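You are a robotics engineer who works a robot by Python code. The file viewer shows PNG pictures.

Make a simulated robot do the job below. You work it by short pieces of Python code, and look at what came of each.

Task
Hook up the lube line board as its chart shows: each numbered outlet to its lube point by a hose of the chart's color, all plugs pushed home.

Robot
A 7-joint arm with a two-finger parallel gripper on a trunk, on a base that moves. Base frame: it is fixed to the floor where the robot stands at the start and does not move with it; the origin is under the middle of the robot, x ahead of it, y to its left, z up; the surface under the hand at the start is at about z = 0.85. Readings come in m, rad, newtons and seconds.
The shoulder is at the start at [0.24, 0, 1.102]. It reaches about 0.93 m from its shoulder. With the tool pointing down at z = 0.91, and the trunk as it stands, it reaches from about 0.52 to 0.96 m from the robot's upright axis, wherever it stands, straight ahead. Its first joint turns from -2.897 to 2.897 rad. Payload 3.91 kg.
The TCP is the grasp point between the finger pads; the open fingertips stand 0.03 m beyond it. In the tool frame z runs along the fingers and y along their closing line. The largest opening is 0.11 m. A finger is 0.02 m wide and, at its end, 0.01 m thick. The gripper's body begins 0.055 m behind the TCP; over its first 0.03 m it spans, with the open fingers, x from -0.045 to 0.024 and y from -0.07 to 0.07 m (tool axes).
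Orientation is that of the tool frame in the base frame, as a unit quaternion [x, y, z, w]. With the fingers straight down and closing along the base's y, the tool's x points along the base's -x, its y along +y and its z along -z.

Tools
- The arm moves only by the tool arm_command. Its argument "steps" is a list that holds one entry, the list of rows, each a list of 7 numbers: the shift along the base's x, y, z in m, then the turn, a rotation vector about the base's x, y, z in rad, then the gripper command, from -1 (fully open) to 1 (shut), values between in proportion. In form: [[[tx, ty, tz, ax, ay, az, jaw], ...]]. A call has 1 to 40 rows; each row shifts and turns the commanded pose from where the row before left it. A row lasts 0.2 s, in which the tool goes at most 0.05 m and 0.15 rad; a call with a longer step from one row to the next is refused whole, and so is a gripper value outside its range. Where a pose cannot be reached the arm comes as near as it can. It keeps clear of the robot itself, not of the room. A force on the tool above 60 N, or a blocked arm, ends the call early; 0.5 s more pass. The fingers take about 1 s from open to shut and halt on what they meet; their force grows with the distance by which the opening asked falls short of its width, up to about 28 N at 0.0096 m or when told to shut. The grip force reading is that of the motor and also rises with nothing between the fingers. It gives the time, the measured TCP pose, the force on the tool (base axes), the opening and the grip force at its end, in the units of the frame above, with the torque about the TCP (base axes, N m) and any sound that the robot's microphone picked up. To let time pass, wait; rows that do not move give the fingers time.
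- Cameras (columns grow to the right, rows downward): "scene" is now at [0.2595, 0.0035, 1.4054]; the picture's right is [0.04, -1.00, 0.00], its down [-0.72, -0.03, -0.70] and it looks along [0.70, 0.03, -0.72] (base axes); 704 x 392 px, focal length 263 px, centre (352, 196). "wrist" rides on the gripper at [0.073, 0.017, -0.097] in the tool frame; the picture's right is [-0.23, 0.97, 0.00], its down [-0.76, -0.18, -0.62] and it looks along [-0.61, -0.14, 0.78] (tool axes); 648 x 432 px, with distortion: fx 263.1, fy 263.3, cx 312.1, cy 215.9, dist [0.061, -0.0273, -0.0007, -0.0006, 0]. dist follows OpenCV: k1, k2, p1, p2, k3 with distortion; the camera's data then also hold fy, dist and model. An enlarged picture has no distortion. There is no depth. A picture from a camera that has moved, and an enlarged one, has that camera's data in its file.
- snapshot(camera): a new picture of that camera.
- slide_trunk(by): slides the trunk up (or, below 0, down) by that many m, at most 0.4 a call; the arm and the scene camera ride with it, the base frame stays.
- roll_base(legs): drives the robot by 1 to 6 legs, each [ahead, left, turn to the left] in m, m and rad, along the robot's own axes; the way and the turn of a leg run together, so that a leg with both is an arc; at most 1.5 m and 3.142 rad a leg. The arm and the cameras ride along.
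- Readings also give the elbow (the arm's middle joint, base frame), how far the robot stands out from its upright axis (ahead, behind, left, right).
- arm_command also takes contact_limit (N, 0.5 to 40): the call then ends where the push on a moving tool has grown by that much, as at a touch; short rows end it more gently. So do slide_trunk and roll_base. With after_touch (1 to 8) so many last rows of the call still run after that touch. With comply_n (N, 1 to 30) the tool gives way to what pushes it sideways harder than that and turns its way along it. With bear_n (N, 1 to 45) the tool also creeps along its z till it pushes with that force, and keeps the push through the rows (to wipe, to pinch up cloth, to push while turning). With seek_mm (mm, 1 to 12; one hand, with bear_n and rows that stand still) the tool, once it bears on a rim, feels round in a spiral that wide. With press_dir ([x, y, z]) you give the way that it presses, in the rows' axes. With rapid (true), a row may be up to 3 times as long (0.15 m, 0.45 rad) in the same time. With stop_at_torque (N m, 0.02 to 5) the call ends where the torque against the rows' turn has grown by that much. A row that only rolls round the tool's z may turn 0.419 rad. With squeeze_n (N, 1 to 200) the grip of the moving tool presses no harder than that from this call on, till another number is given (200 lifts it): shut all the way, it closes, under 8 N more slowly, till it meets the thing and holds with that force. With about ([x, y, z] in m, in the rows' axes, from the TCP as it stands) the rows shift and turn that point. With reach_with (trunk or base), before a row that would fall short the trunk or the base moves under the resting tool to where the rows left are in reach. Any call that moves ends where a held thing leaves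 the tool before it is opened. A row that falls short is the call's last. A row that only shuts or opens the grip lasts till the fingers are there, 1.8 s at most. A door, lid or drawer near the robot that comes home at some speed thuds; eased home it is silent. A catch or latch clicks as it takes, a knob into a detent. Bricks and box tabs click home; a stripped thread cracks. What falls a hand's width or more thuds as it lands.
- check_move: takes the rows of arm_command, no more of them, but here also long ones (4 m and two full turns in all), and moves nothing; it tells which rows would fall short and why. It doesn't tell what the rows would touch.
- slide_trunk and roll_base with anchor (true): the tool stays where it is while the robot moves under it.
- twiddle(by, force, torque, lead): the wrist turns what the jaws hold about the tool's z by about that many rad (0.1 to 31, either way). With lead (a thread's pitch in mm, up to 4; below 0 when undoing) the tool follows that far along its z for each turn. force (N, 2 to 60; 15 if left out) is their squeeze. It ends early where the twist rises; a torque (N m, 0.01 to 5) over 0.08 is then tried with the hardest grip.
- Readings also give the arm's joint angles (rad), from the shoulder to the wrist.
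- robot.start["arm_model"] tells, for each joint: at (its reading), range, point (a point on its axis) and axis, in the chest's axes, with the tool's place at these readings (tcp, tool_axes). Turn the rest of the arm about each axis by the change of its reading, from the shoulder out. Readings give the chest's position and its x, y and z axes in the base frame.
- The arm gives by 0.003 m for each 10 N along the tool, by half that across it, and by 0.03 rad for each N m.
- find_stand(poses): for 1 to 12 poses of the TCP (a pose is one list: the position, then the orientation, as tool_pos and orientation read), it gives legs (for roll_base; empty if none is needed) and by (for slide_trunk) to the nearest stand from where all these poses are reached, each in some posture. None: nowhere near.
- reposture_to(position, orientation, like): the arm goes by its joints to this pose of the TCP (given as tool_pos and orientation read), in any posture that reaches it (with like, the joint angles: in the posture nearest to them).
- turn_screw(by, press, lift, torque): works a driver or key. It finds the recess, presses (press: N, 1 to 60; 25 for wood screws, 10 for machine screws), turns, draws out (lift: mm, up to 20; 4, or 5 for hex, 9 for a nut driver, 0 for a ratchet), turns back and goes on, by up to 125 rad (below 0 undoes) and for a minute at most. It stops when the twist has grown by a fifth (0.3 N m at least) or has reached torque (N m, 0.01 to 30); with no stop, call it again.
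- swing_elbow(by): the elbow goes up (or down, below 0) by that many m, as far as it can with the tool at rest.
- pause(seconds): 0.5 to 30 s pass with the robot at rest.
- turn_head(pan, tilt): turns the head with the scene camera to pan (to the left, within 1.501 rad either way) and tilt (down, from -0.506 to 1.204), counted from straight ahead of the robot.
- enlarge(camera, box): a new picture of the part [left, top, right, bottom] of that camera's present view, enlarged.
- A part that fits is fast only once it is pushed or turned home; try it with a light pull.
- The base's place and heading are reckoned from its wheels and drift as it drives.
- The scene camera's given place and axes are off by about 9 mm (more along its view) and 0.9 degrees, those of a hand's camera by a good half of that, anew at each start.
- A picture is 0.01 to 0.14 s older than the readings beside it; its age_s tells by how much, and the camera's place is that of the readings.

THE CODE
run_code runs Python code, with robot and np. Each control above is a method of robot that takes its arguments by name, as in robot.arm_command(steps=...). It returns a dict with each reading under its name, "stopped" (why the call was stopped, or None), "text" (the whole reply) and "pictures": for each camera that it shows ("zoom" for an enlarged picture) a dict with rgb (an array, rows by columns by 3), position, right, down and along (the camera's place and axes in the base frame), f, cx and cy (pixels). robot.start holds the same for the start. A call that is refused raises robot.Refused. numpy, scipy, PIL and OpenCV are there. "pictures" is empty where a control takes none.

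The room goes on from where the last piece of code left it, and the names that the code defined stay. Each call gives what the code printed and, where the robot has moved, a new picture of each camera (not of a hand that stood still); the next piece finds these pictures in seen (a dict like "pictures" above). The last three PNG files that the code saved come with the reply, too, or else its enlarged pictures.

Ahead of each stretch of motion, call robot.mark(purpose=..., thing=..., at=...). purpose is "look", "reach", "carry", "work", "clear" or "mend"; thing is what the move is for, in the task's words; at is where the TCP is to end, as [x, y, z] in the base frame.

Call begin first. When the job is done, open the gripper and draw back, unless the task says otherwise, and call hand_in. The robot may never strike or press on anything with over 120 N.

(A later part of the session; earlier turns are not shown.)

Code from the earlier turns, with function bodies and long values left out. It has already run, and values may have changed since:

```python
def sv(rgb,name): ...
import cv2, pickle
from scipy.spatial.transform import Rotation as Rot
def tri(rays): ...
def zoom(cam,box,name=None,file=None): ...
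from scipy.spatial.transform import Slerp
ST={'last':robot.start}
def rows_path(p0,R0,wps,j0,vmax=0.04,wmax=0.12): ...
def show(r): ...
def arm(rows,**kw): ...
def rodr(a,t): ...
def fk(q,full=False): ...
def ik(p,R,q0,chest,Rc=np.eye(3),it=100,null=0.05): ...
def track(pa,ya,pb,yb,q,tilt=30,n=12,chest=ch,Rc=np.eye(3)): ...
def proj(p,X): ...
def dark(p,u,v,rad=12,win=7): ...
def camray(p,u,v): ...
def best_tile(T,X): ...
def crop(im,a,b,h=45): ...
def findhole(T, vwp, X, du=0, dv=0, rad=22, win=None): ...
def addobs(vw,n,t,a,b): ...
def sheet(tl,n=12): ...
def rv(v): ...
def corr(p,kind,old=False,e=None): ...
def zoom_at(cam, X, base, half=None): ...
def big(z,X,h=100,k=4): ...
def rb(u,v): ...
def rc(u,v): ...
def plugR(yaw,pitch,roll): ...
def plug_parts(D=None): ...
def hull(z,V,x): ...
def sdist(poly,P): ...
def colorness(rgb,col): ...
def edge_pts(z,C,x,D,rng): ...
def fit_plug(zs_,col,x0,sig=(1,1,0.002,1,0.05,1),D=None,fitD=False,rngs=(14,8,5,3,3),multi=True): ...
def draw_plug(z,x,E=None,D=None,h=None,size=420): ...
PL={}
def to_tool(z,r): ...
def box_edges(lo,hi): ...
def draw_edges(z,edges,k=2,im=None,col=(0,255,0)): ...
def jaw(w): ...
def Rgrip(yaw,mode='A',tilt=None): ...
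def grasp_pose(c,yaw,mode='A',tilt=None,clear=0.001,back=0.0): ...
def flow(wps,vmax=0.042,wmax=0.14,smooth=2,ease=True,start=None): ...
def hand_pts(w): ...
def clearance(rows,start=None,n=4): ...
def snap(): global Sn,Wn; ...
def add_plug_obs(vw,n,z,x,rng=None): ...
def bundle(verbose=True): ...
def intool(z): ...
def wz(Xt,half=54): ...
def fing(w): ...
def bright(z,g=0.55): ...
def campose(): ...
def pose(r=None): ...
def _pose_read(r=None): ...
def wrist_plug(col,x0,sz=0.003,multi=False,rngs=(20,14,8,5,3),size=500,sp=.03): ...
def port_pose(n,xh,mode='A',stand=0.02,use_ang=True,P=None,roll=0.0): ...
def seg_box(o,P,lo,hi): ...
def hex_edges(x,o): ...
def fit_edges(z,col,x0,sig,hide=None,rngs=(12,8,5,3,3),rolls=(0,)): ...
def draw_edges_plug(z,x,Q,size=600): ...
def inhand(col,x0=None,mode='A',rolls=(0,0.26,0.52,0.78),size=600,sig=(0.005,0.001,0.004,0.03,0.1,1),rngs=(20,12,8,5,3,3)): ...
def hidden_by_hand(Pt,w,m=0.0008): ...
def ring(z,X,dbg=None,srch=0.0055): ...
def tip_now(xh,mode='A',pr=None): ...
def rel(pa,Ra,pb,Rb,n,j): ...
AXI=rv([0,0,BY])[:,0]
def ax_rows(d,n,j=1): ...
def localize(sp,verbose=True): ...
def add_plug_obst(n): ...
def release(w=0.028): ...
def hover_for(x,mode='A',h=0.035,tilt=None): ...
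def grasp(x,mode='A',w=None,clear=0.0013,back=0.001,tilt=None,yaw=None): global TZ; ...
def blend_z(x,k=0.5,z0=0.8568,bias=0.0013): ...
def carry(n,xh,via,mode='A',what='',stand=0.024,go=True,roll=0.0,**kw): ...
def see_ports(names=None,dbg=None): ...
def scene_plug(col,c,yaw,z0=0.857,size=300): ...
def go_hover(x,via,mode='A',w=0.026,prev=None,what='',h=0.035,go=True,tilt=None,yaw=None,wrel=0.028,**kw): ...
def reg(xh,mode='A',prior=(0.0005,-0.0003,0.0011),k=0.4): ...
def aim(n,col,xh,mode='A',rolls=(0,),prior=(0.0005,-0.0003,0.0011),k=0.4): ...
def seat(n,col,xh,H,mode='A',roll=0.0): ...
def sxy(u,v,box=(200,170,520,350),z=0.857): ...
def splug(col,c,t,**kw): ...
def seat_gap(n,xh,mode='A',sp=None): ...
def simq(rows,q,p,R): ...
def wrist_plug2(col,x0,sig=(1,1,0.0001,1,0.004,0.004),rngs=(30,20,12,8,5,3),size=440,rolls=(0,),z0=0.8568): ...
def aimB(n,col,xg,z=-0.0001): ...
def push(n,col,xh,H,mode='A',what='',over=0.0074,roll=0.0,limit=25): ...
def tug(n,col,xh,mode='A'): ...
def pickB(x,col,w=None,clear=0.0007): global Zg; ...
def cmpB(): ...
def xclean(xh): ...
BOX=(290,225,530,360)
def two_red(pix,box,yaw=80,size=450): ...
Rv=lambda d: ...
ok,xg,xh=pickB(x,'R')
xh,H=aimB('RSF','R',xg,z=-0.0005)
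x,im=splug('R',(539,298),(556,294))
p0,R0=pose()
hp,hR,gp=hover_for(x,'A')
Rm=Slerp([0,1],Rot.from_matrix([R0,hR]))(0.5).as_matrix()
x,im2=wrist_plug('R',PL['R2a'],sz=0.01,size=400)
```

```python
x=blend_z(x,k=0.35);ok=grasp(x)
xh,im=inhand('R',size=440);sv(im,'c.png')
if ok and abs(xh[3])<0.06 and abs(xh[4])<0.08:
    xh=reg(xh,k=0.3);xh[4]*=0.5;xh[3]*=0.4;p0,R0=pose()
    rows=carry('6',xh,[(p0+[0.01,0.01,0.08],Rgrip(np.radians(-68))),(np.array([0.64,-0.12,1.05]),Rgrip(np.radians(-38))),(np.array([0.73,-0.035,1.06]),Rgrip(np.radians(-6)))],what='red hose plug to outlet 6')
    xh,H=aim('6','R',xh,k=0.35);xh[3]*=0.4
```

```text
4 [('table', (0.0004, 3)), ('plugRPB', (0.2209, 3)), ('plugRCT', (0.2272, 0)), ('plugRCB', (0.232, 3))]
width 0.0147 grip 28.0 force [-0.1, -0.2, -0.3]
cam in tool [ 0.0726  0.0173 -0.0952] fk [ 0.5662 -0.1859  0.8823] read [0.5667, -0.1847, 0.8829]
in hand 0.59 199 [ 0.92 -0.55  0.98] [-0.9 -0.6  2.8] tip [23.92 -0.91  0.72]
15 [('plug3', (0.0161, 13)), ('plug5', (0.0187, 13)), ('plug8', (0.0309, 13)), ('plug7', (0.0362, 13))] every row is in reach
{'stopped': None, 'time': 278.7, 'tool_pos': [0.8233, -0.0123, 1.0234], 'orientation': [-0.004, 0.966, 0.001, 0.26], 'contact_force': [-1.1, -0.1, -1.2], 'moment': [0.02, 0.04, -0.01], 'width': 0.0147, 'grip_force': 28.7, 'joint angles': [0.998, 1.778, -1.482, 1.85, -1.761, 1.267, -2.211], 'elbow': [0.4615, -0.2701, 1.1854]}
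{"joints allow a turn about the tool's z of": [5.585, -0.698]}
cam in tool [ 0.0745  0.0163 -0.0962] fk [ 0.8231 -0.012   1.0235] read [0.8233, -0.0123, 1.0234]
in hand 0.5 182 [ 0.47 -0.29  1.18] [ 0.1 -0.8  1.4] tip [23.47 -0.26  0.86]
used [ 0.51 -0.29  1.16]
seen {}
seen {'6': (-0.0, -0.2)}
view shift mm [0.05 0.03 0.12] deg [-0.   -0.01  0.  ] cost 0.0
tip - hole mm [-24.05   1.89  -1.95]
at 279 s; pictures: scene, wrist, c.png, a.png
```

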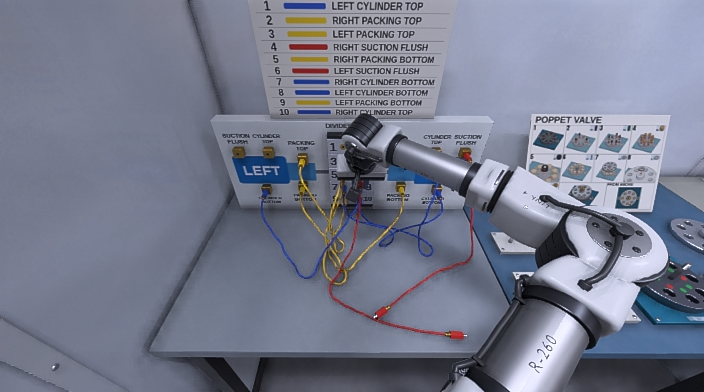

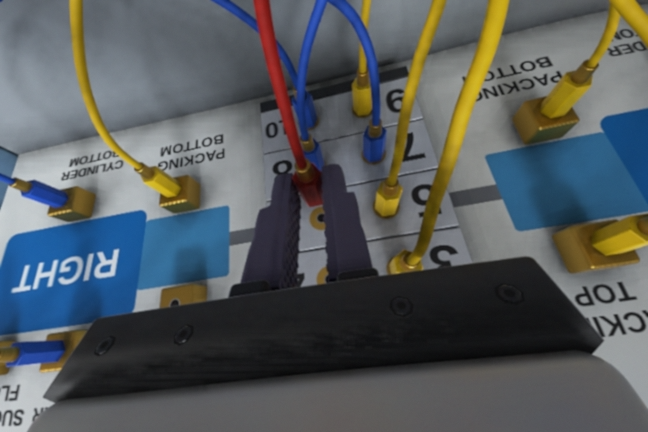

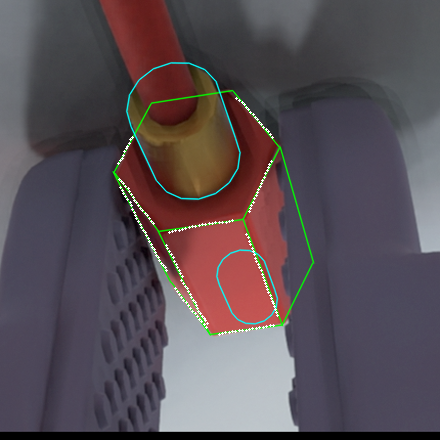

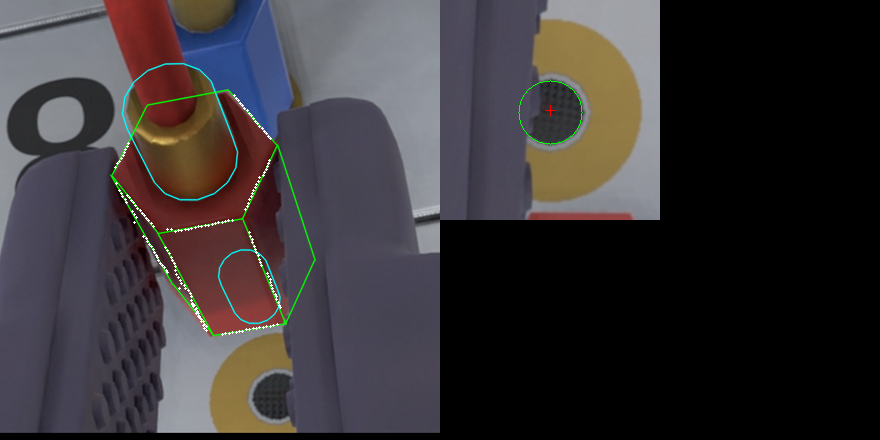

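```python
xh[4]*=0.5
seat('6','R',xh,H,'A');sv(zoom('scene',BOX)['rgb'],'c.png')
```

```text
push: None [-15.0, -0.1, -0.3] [-14.78, 0.58, -0.21] heard snap
cam in tool [ 0.0736  0.0166 -0.0986] fk [ 0.8575 -0.0145  1.0249] read [0.8579, -0.0145, 1.0239]
in hand 0.51 181 [ 1.34 -0.65  0.87] [-0.4 -0.3 -0.1] tip [24.34 -0.82  0.75]
seen {'RPT': (-1.0, 1.0)}
view shift mm [ 0.32  0.55 -0.93] deg [0.04 0.04 0.04] cost 0.5
face-port mm (by size) [ 1.04  0.29 -0.25] gap on axis mm -0.69 miss 0.33
tug -7.1 [2.94, 2.35, -2.26] None None
cam in tool [ 0.0738  0.0161 -0.0972] fk [ 0.8577 -0.0135  1.0246] read [0.8574, -0.0146, 1.0234]
in hand 0.5 179 [ 1.15 -0.62  0.97] [-0.3 -0.3 -0.1] tip [24.15 -0.74  0.84]
seen {'RPT': (-1.3, 0.0)}
view shift mm [ 0.49  0.59 -0.09] deg [0.01 0.   0.05] cost 0.2
face-port mm (by size) [ 1.42 -0.37 -0.59] gap on axis mm -0.09 miss 0.23
SEATED 6
at 283 s; pictures: scene, wrist, a.png, b.png, c.png
```

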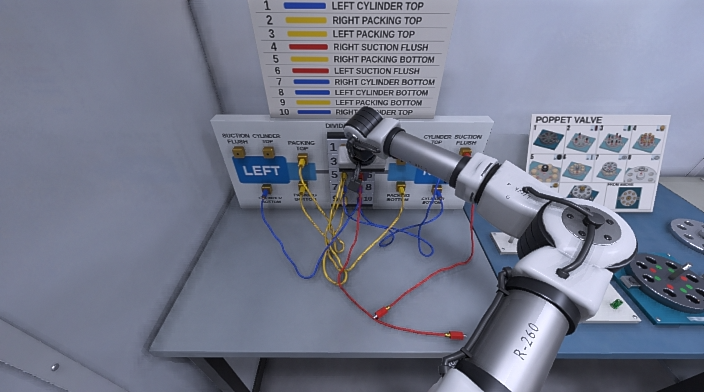

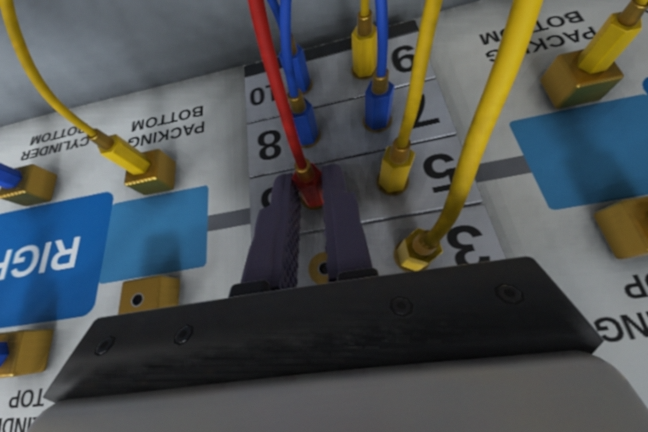

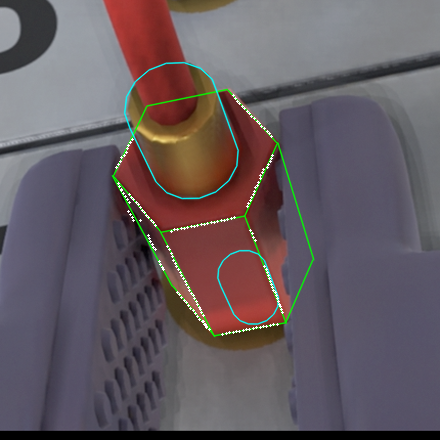

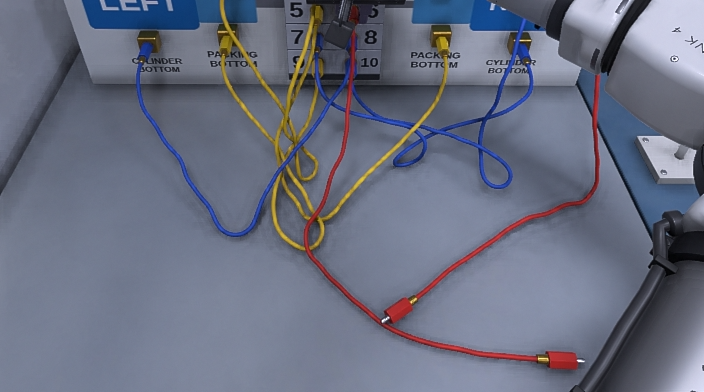

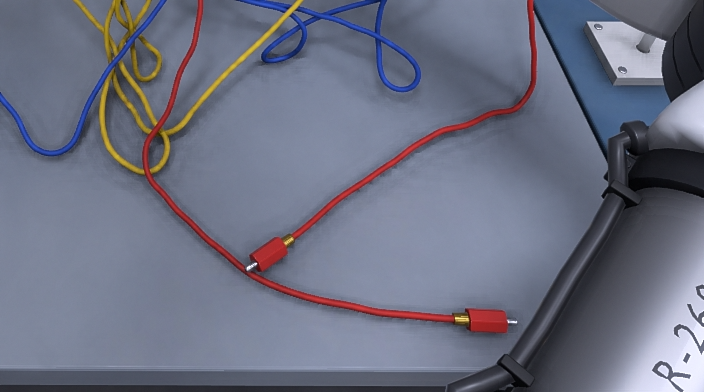

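```python
x,im=splug('R',(400,309),(383,322));PL['R1b']=x
p0,R0=pose();hp,hR,gp=hover_for(x,'B');Rm=Slerp([0,1],Rot.from_matrix([R0,hR]))(0.5).as_matrix()
via=[([0.69,-0.06,1.09],Rm)]
rows=go_hover(x,via,mode='B',w=0.024,prev='6',go=False)
chn=np.array(ST['last']['chest position']);o,q,p,R=simq(rows,np.array(ST['last']['joint angles']),p0,R0);print(o[-1].round(2))
if o[-1,7]<1e-3 and o[-1,-1]>0.98:
    rows=go_hover(x,via,mode='B',w=0.024,prev='6',what='free plug of the red hose from RIGHT SUCTION FLUSH')
    x,im2=wrist_plug2('R',PL['R1b'],size=400);xf,im3=wrist_plug2('R',x,sig=(1,1,0.01,1,0.05,0.2),rngs=(8,5,3,3),size=400);sv(np.hstack([cv2.resize(im,(400,400)),im2,im3]),'a.png')
```

```text
scene plug 0.24 55 [ 0.5588 -0.0594  0.857 ] [124.1   0.    0.2]
17 [('plug3', (0.0159, 0)), ('plug5', (0.0301, 0)), ('block', (0.036, 0)), ('table', (0.036, 14))] every row is in reach
[ 1.46  1.53 -1.63  2.01 -0.94  1.56 -1.62  0.    0.    0.32 -0.35  1.09]
17 [('plug3', (0.0159, 0)), ('plug5', (0.0301, 0)), ('block', (0.036, 0)), ('table', (0.036, 14))] every row is in reach
released 0.0277 [0.1, 0.3, -0.1] None
{'stopped': None, 'time': 288.0, 'tool_pos': [0.5678, -0.0755, 0.9166], 'orientation': [0.443, 0.83, 0.159, -0.3], 'contact_force': [0.5, 0.6, 0.7], 'moment': [0.02, -0.01, 0.0], 'width': 0.0245, 'grip_force': 0.0, 'joint angles': [1.463, 1.525, -1.623, 2.012, -0.939, 1.566, -1.604], 'elbow': [0.3168, -0.3509, 1.0876]}
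{"joints allow a turn about the tool's z of": [2.269, -1.571]}
cam in tool [ 0.0719  0.0179 -0.0963] fk [ 0.5671 -0.0765  0.9163] read [0.5678, -0.0755, 0.9166]
plug 0.5 146 [ 0.5603 -0.0599  0.8568] [124.5  -0.    1.9]
plug 0.51 153 [ 0.56   -0.0599  0.8561] [124.6   0.3  -3. ]
at 288 s; pictures: scene, wrist, a.png
```

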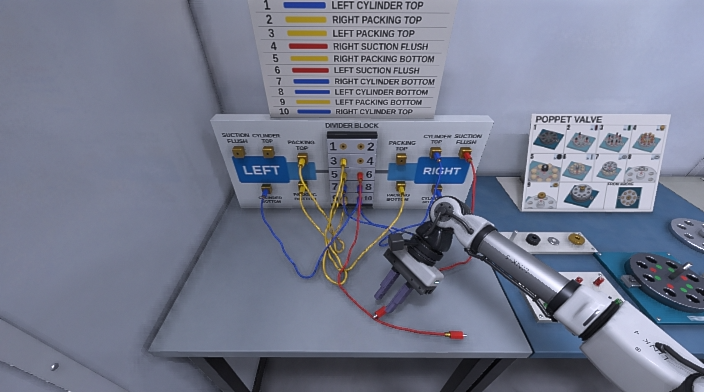

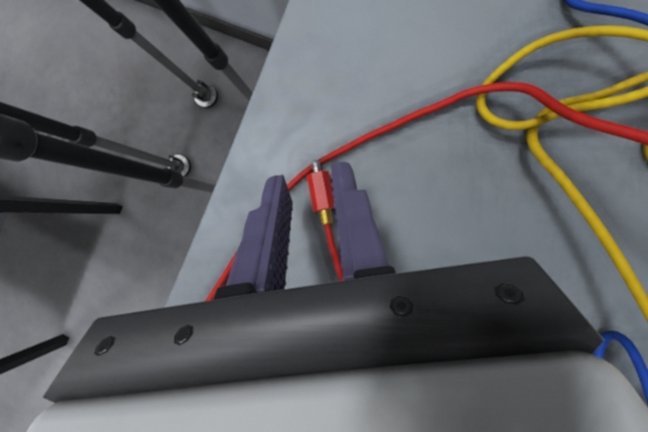

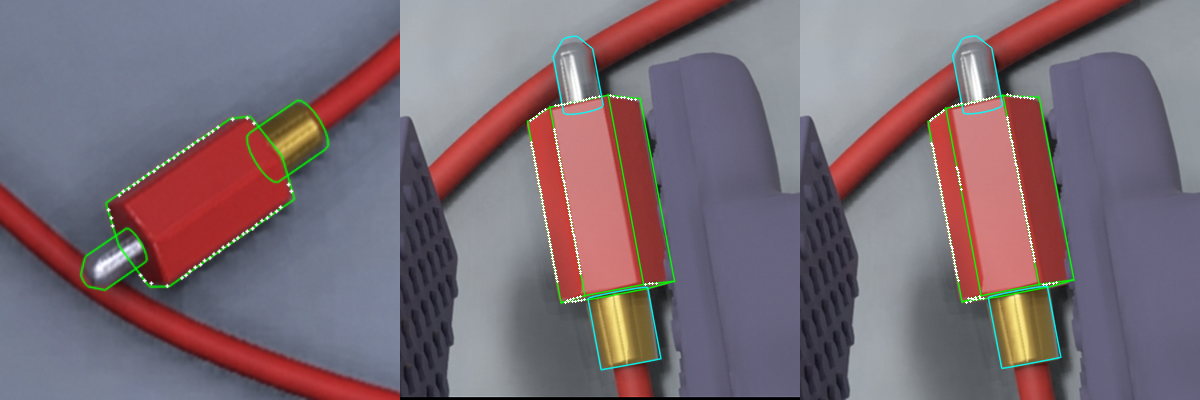

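```python
ok,xg,xh=pickB(x,'R',w=0.022)
if ok:
    p0,R0=pose()
    rows=carry('4',xh,[(p0+[0.005,-0.015,0.07],Rgrip(np.radians(112),'B')),(np.array([0.63,-0.08,1.07]),Rgrip(np.radians(58),'B')),(np.array([0.73,-0.03,1.10]),Rgrip(np.radians(8),'B'))],mode='B',what='red hose plug to outlet 4')
    xh,H=aimB('4','R',xg,z=-0.0004);cmpB()
```

```text
4 [('table', (0.0005, 3)), ('plugRCT', (0.1053, 1)), ('plugRSF', (0.1311, 1)), ('plugRPB', (0.1374, 3))]
width 0.0146 grip 28.3 force [0.0, -0.1, 0.2]
cam in tool [ 0.0714  0.0154 -0.0975] fk [ 0.5677 -0.0743  0.8804] read [0.5695, -0.0721, 0.8809]
in hand 0.59 223 [-1.12  0.58 -2.1 ] [ 0.7  0.3 -3.6] tip [21.88  0.84 -1.99]
20 [('plug3', (0.0199, 18)), ('plug6', (0.0305, 18)), ('plug5', (0.0363, 18)), ('block', (0.0379, 18))] every row is in reach
{'stopped': None, 'time': 295.4, 'tool_pos': [0.8203, -0.0142, 1.0659], 'orientation': [0.939, -0.001, 0.345, 0.001], 'contact_force': [0.0, -0.6, -0.5], 'moment': [0.0, 0.02, 0.02], 'width': 0.0146, 'grip_force': 27.5, 'joint angles': [1.075, 1.897, -1.477, 1.951, -1.834, 1.131, 1.054], 'elbow': [0.4368, -0.2738, 1.2232]}
{"joints allow a turn about the tool's z of": [2.618, -4.014]}
cam in tool [ 0.0711  0.018  -0.0965] fk [ 0.8182 -0.0147  1.0655] read [0.8203, -0.0142, 1.0659]
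in hand 0.6 212 [-1.31  0.57 -1.99] [ 1.4  0.5 -3.5] tip [21.68  1.12 -1.79]
used [-1.48  0.43 -0.86] 0.06854291078124368
seen {'1': (-1.0, -0.7), '2': (-1.0, -0.7), '4': (-1.0, -0.5), 'RPT': (-1.0, -0.6)}
view shift mm [0.01 0.86 0.72] deg [0.04 0.02 0.01] cost 0.6
tip - hole mm [-25.02   0.37  -1.56]
at 295 s; pictures: scene, wrist, b.png, a.png, c.png
```

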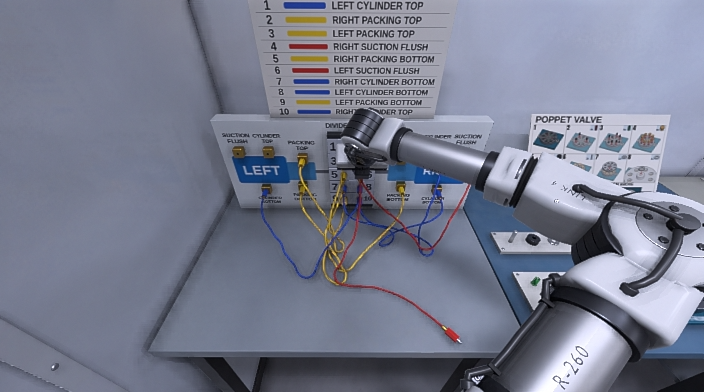

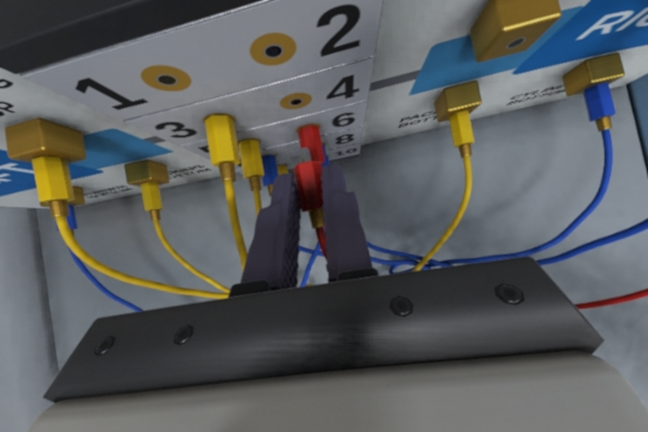

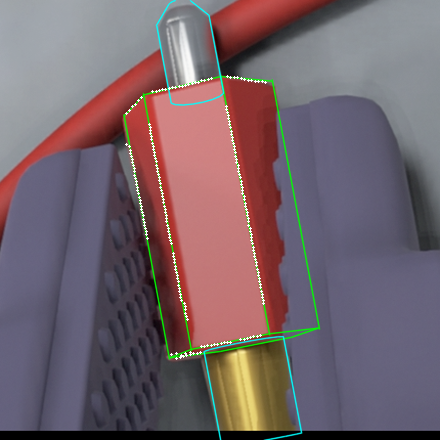

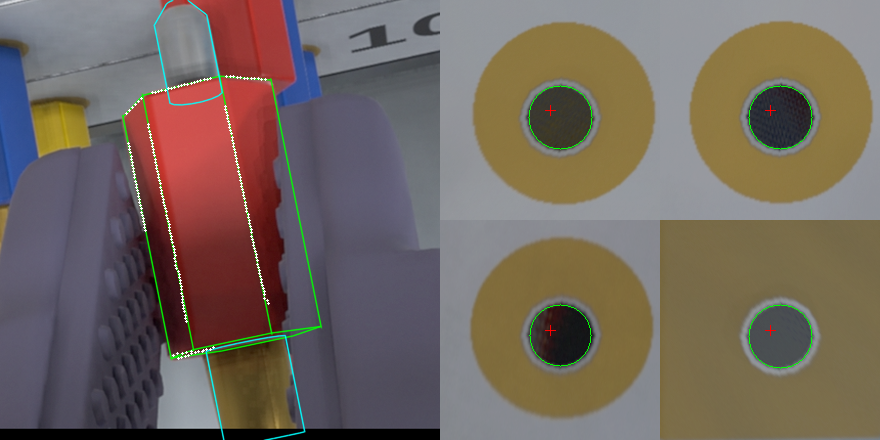

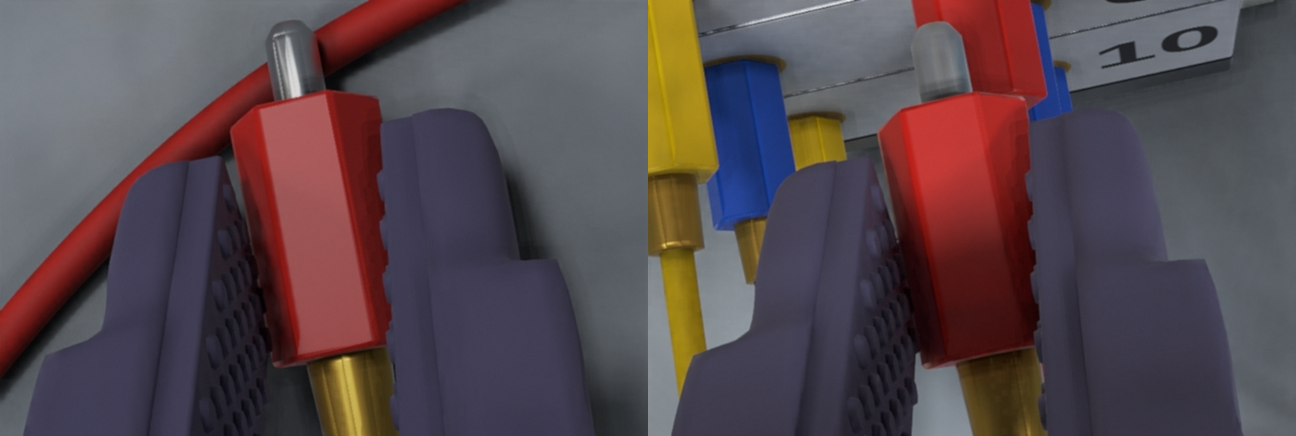

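```python
xh[2]=-0.0007;xh[4]=np.radians(0.6)
seat('4','R',xh,H,'B');sv(zoom('scene',BOX)['rgb'],'c.png')
```

```text
push: None [-19.2, 0.1, -1.2] [-18.9, 0.26, -1.29] heard snap
cam in tool [ 0.0722  0.018  -0.0963] fk [ 0.8551 -0.0147  1.0681] read [0.8563, -0.015, 1.0688]
in hand 0.57 194 [-1.35  0.54 -1.81] [ 1.2  1.2 -3.7] tip [21.64  1.01 -1.34]
seen {'1': (-2.3, 1.1), '2': (-1.7, 0.9), 'RPT': (-2.3, -0.5)}
view shift mm [-0.15  1.44 -0.29] deg [ 0.08 -0.03  0.14] cost 1.1
face-port mm (by size) [ 0.65  0.16 -1.13] gap on axis mm -0.41 miss 0.01
tug -9.0 [4.24, 0.61, -0.82] None None
cam in tool [ 0.0713  0.0179 -0.0959] fk [ 0.8556 -0.0132  1.0692] read [0.855, -0.0138, 1.0683]
in hand 0.57 197 [-1.38  0.51 -1.61] [ 1.2  1.3 -3.8] tip [21.61  0.98 -1.09]
seen {'1': (2.1, -4.1), '2': (0.5, -3.8), 'RPT': (-3.4, -5.0)}
view shift mm [1.04 0.06 0.29] deg [ 0.08 -0.04 -0.02] cost 0.6
face-port mm (by size) [ 0.66  0.13 -1.04] gap on axis mm -0.43 miss 0.0
SEATED 4
at 300 s; pictures: scene, wrist, a.png, b.png, c.png
```

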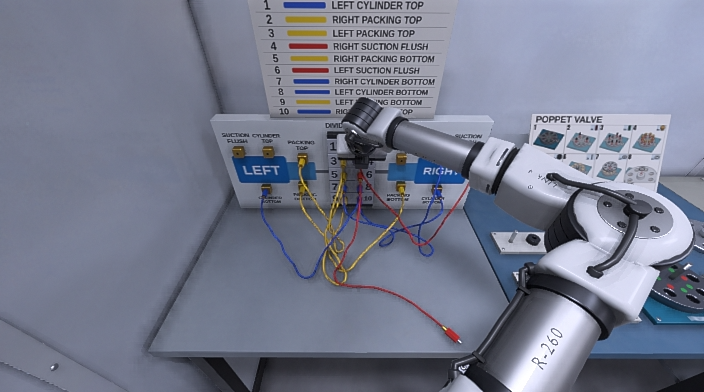

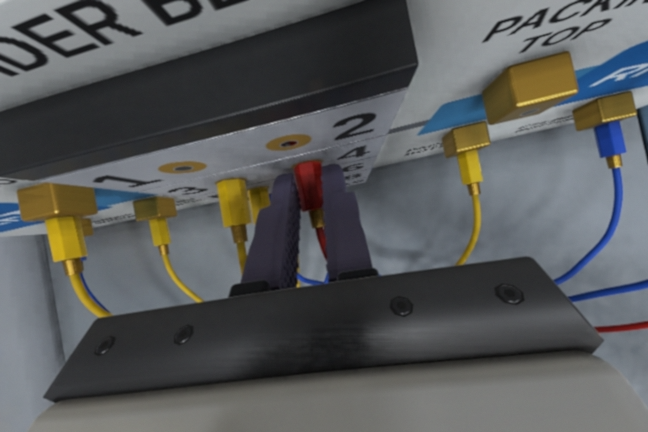

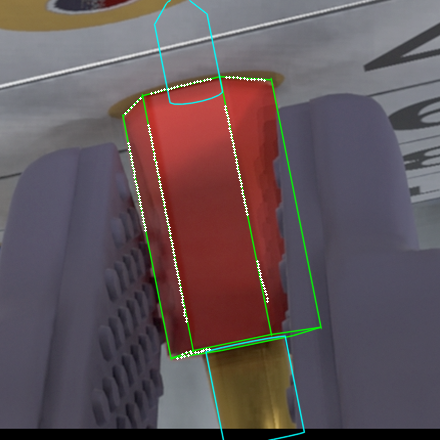

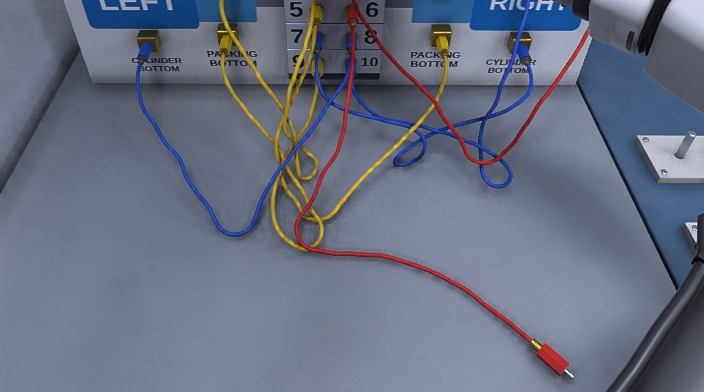

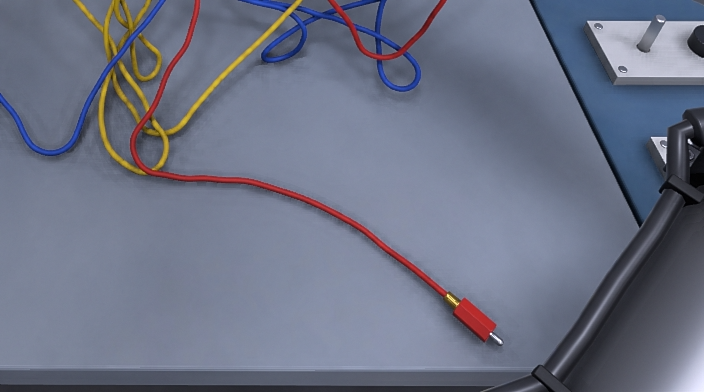

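```python
x,im=splug('R',(552,359),(573,378));PL['R2b']=x
p0,R0=pose();hp,hR,gp=hover_for(x,'A');Rm=Slerp([0,1],Rot.from_matrix([R0,hR]))(0.45).as_matrix()
via=[([0.66,-0.12,1.10],Rm)]
rows=go_hover(x,via,mode='A',w=0.028,prev='4',what='free plug of the red hose from outlet 6')
if ST['jaw']<1:
    x,im2=wrist_plug('R',PL['R2b'],sz=0.01,size=400);sv(np.hstack([cv2.resize(im,(400,400)),im2]),'a.png');print(blend_z(x)[:3],PL['R2b'][:3])
```

```text
scene plug 0.37 65 [ 0.5125 -0.2021  0.857 ] [-137.3   -0.     5. ]
16 [('plug3', (0.0324, 0)), ('table', (0.036, 13)), ('block', (0.0449, 0)), ('plug6', (0.0638, 0))] every row is in reach
released 0.0287 [0.4, -0.5, 0.3] None
{'stopped': None, 'time': 304.5, 'tool_pos': [0.5224, -0.1909, 0.9184], 'orientation': [0.9, 0.35, -0.241, 0.096], 'contact_force': [0.1, -1.0, -0.2], 'moment': [-0.02, 0.01, 0.02], 'width': 0.0287, 'grip_force': 0.0, 'joint angles': [1.438, 1.866, -1.751, 2.231, -1.433, 1.778, 0.017], 'elbow': [0.3247, -0.3316, 1.2033]}
{"joints allow a turn about the tool's z of": [2.094, -2.967]}
cam in tool [ 0.073   0.0177 -0.0971] fk [ 0.5224 -0.1916  0.919 ] read [0.5224, -0.1909, 0.9184]
plug 0.262 176 [ 0.5092 -0.2028  0.8557] [-137.3    0.8  -12.9]
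[ 0.5104 -0.202   0.8569] [ 0.5125 -0.2021  0.857 ]
at 305 s; pictures: scene, wrist, a.png
```

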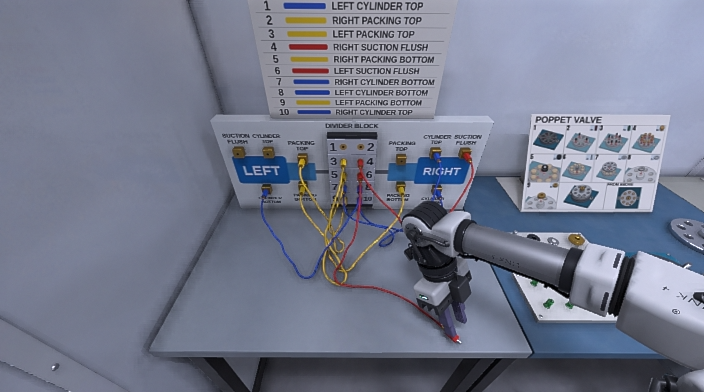

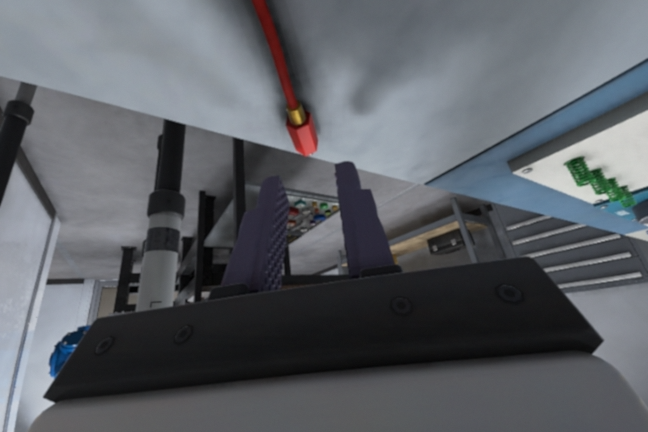

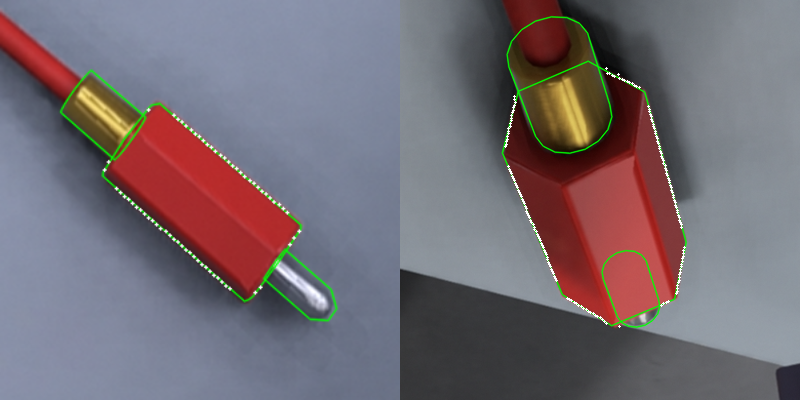

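```python
print(pose(), x)
r=robot.snapshot(camera='wrist')
sv(r['pictures']['wrist']['rgb'],'w0.png')
r=robot.snapshot(camera='scene')
sv(r['pictures']['scene']['rgb'],'s0.png')
```

```text
(array([ 0.5235, -0.1916,  0.9195]), array([[ 0.6361,  0.6793, -0.366 ],
       [ 0.5869, -0.7339, -0.342 ],
       [-0.5009,  0.0028, -0.8655]])) [ 0.5092 -0.2028  0.8557 -2.3957  0.0139 -0.2252]
at 305 s; pictures: w0.png, s0.png
```

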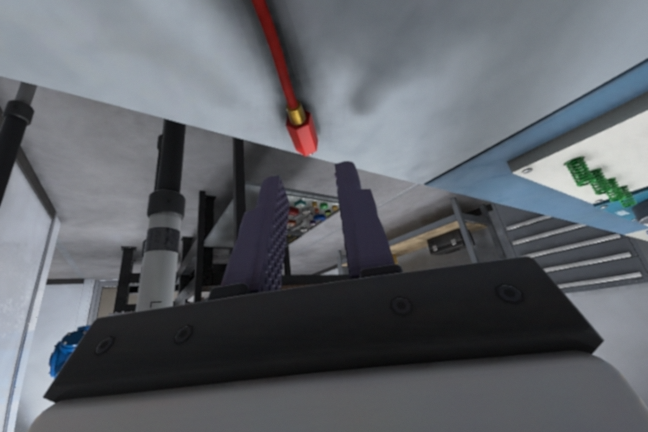

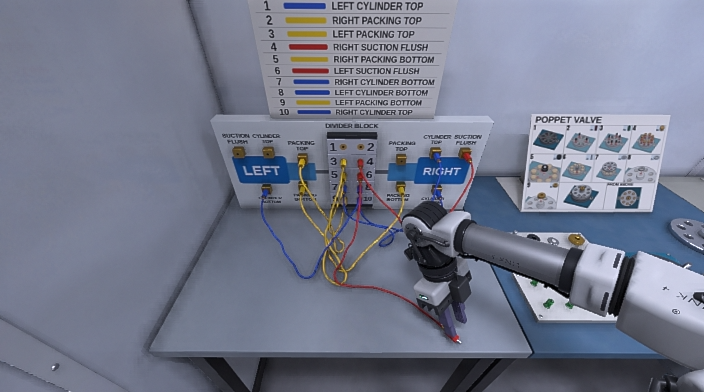

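```python
x=blend_z(x); print(x)
robot.mark(purpose='reach',thing='free plug of the red hose from outlet 6',at=list(map(float,x[:3])))
ok=grasp(x); print(ok)
xh,im=inhand('R',size=440); sv(im,'a.png')
```

```text
[ 0.5104 -0.202   0.8569 -2.3957  0.0139 -0.2252]
4 [('table', (0.0012, 3)), ('plugRCT', (0.1757, 3)), ('plug4', (0.1792, 3)), ('plugRPB', (0.1796, 0))]
width 0.0137 grip 28.3 force [0.1, -0.6, -0.3]
cam in tool [ 0.0725  0.0176 -0.0967] fk [ 0.5219 -0.1912  0.8819] read [0.5221, -0.19, 0.8815]
True
in hand 0.6 162 [ 0.42 -0.37  2.5 ] [  0.1  -0.2 -21.1] tip [23.42 -0.34  2.44]
at 307 s; pictures: scene, wrist, a.png
```

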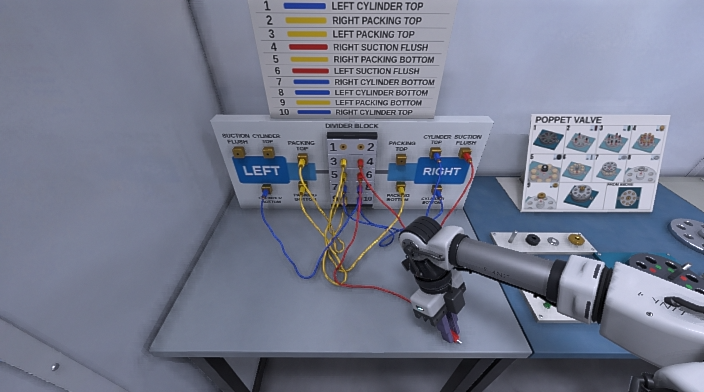

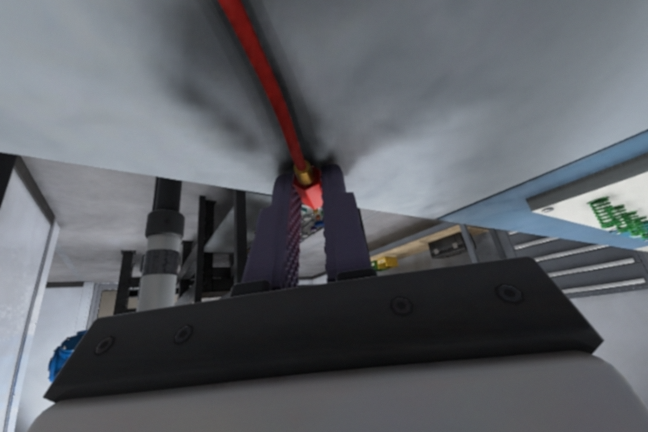

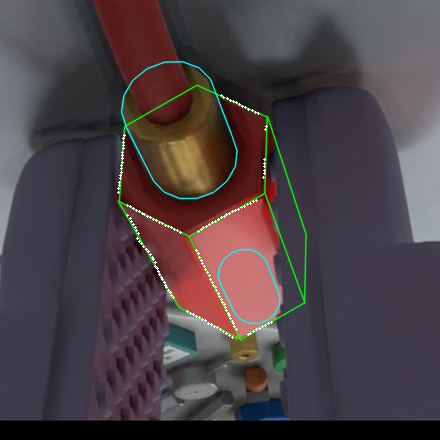

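```python
xh=reg(xh,k=0.4); xh[4]*=0.5; xh[3]*=0.4; p0,R0=pose(); print(xh)
rows=carry('LSF',xh,[(p0+[0.005,0.01,0.08],Rgrip(np.radians(-125))),(np.array([0.58,-0.03,1.06]),Rgrip(np.radians(-65))),(np.array([0.68,0.22,1.11]),Rgrip(np.radians(-12)))],what='red hose plug to LEFT SUCTION FLUSH',go=False)
```

```text
[ 0.0008 -0.0004  0.0023  0.0005 -0.0014 -0.3683]
23 [('wall', (0.036, 21)), ('fitLSF', (0.0401, 21)), ('table', (0.0411, 0)), ('board', (0.0618, 21))] every row is in reach
at 307 s; pictures: scene, wrist
```

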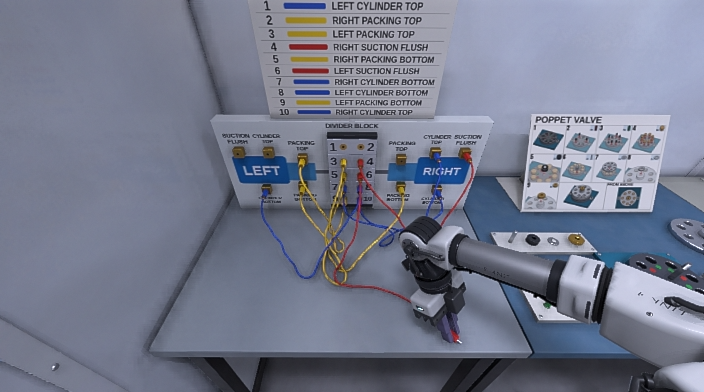

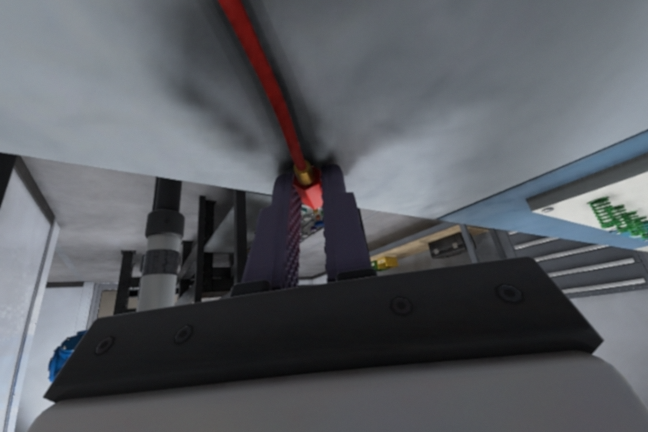

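```python
rows=carry('LSF',xh,[(p0+[0.005,0.01,0.08],Rgrip(np.radians(-125))),(np.array([0.58,-0.03,1.06]),Rgrip(np.radians(-65))),(np.array([0.68,0.22,1.11]),Rgrip(np.radians(-12)))],what='red hose plug to LEFT SUCTION FLUSH')
xh,H=aim('LSF','R',xh,k=0.35,prior=(0.0005,-0.0003,0.0018)); print(xh,H)
```

```text
23 [('wall', (0.036, 21)), ('fitLSF', (0.0401, 21)), ('table', (0.0411, 0)), ('board', (0.0618, 21))] every row is in reach
{'stopped': None, 'time': 312.3, 'tool_pos': [0.8205, 0.3162, 1.0856], 'orientation': [0.001, 0.966, -0.002, 0.26], 'contact_force': [-0.2, 0.1, -0.5], 'moment': [-0.04, -0.05, -0.02], 'width': 0.0139, 'grip_force': 28.1, 'joint angles': [0.178, 1.892, -1.522, 1.417, -1.761, 1.511, -1.871], 'elbow': [0.5811, -0.0159, 1.22]}
{"joints allow a turn about the tool's z of": [5.061, -1.047]}
cam in tool [ 0.0742  0.0179 -0.0983] fk [0.8202 0.3174 1.0867] read [0.8205, 0.3162, 1.0856]
in hand 0.61 178 [ 1.99 -0.8   1.68] [ -0.    1.  -16.7] tip [24.98 -0.82  2.06]
used [ 1.18 -0.69  2.11]
seen {'LCT': (1.4, 1.2)}
seen {'LSF': (1.6, 1.3)}
view shift mm [ 0.35 -1.51 -1.2 ] deg [-0.04  0.05 -0.02] cost 1.2
tip - hole mm [-25.2    1.43  -2.04]
[ 0.0012 -0.0007  0.0021 -0.0008  0.0166 -0.2911] [0.883  0.3156 1.0657]
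at 313 s; pictures: scene, wrist, a.png
```

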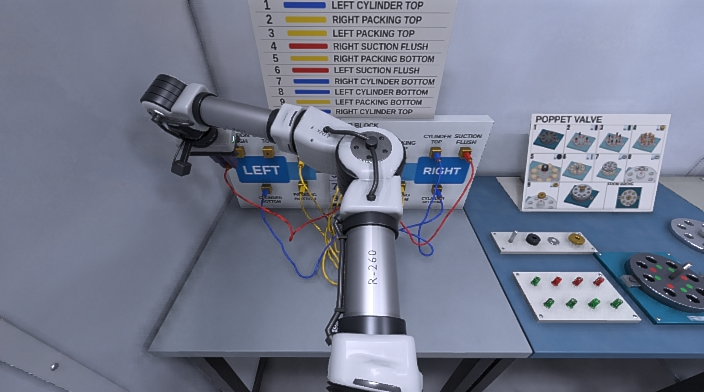

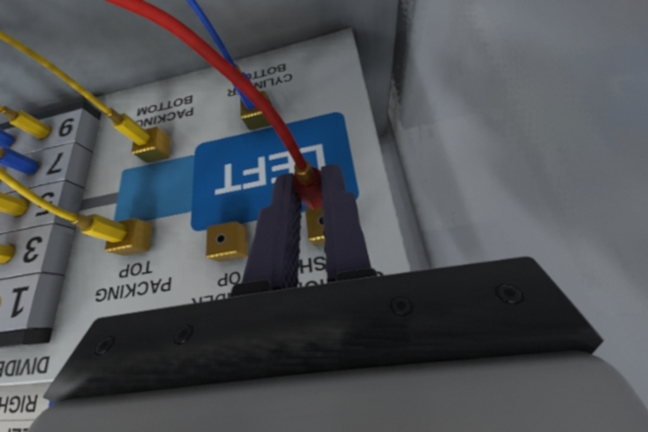

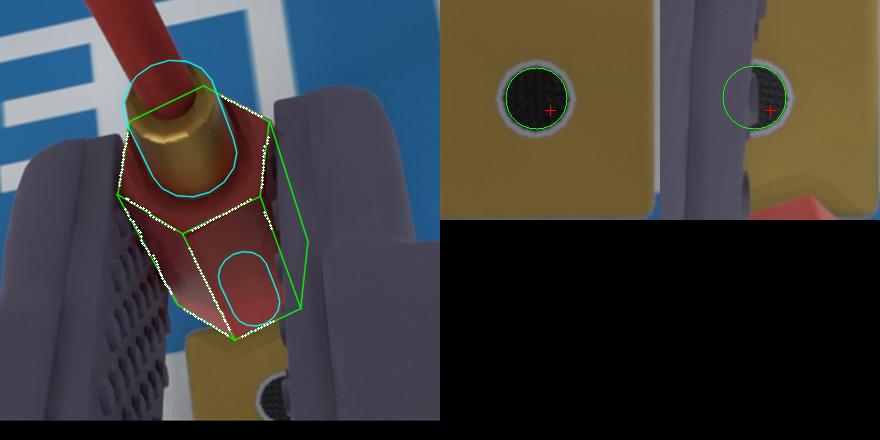

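```python
xh[3]*=0.4; xh[4]*=0.6
seat('LSF','R',xh,H,'A')
```

```text
push: None [-15.4, -2.6, -3.5] [-14.89, -1.85, -3.26] heard snap
cam in tool [ 0.0746  0.0159 -0.0964] fk [0.8573 0.3152 1.0878] read [0.8579, 0.3146, 1.0901]
in hand 0.61 175 [ 0.75 -0.61  2.1 ] [  0.1  -0.1 -17.1] tip [23.75 -0.58  2.04]
seen {'LCT': (-0.2, 1.3)}
view shift mm [-0.2   0.29 -0.95] deg [0.03 0.04 0.01] cost 0.4
face-port mm (by size) [ 1.15 -0.32 -0.22] gap on axis mm -0.61 miss 0.26
tug -7.1 [-0.49, 1.79, -2.13] None None
cam in tool [ 0.0748  0.0159 -0.0966] fk [0.8573 0.3135 1.088 ] read [0.8576, 0.3144, 1.0896]
in hand 0.6 174 [ 0.84 -0.6   2.06] [  0.1  -0.1 -17. ] tip [23.84 -0.56  2.01]
seen {'LCT': (-0.8, 0.8)}
view shift mm [ 0.08  0.63 -0.7 ] deg [0.04 0.03 0.03] cost 0.3
face-port mm (by size) [ 1.16 -0.21 -0.27] gap on axis mm -0.55 miss 0.14
at 318 s; pictures: scene, wrist, a.png, b.png
```

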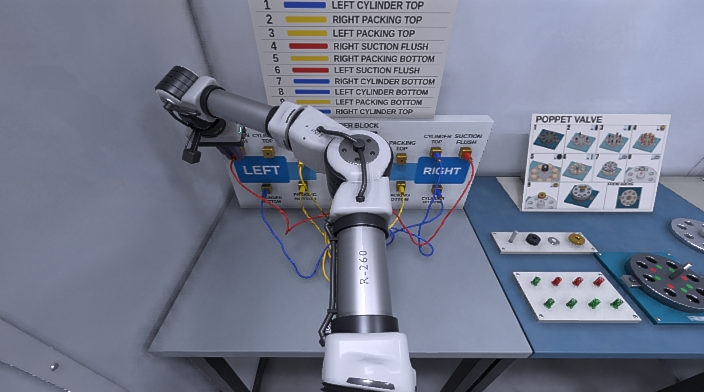

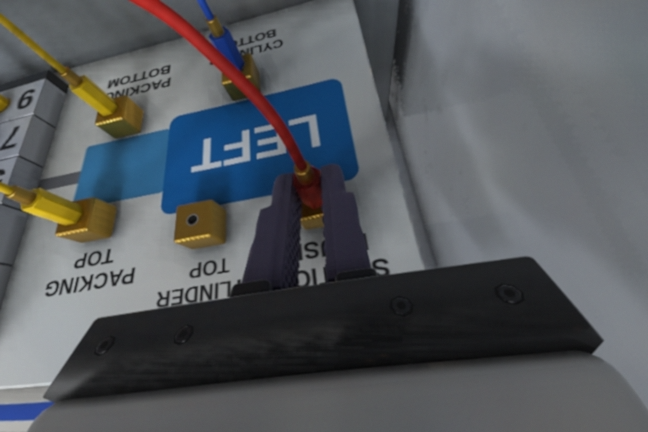

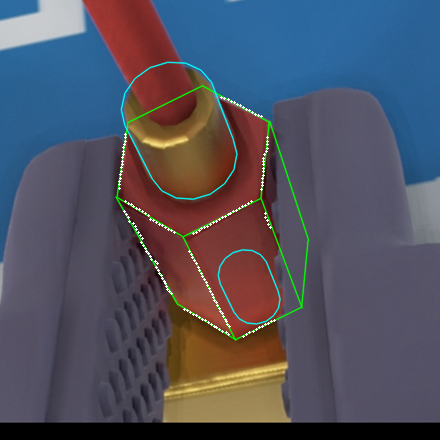

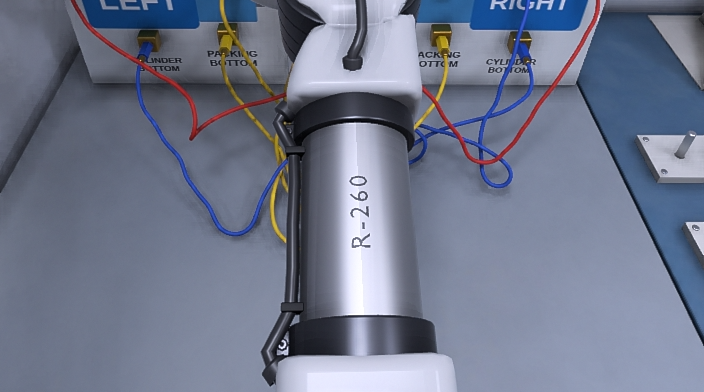

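```python
robot.mark(purpose='work',thing='light pull on the red hose plug in LEFT SUCTION FLUSH',at=list(map(float,pose()[0]-0.0012*AXI)))
r=arm(ax_rows(-0.0012,1)+ax_rows(0,2)); print(r.get('mean force'),r.get('heard'),r['stopped']); snap()
x2,im=inhand('R',xh,'A',rolls=(0,),size=440); g=seat_gap('LSF',x2,'A'); print(g)
```

```text
[3.64, 3.11, -2.15] None None
cam in tool [ 0.0738  0.0173 -0.0953] fk [0.8569 0.3134 1.0872] read [0.8565, 0.3136, 1.0895]
in hand 0.6 173 [ 0.84 -0.58  2.06] [  0.1  -0.1 -17. ] tip [23.84 -0.53  2.02]
seen {'LCT': (0.6, 0.6)}
view shift mm [-0.36 -0.28 -0.35] deg [ 0.    0.03 -0.03] cost 0.1
face-port mm (by size) [ 1.31 -0.39 -0.44] gap on axis mm -0.29 miss 0.28
-0.000287947194025094
at 318 s; pictures: scene, wrist, 1063_zoom.png, 1064_zoom.png
```

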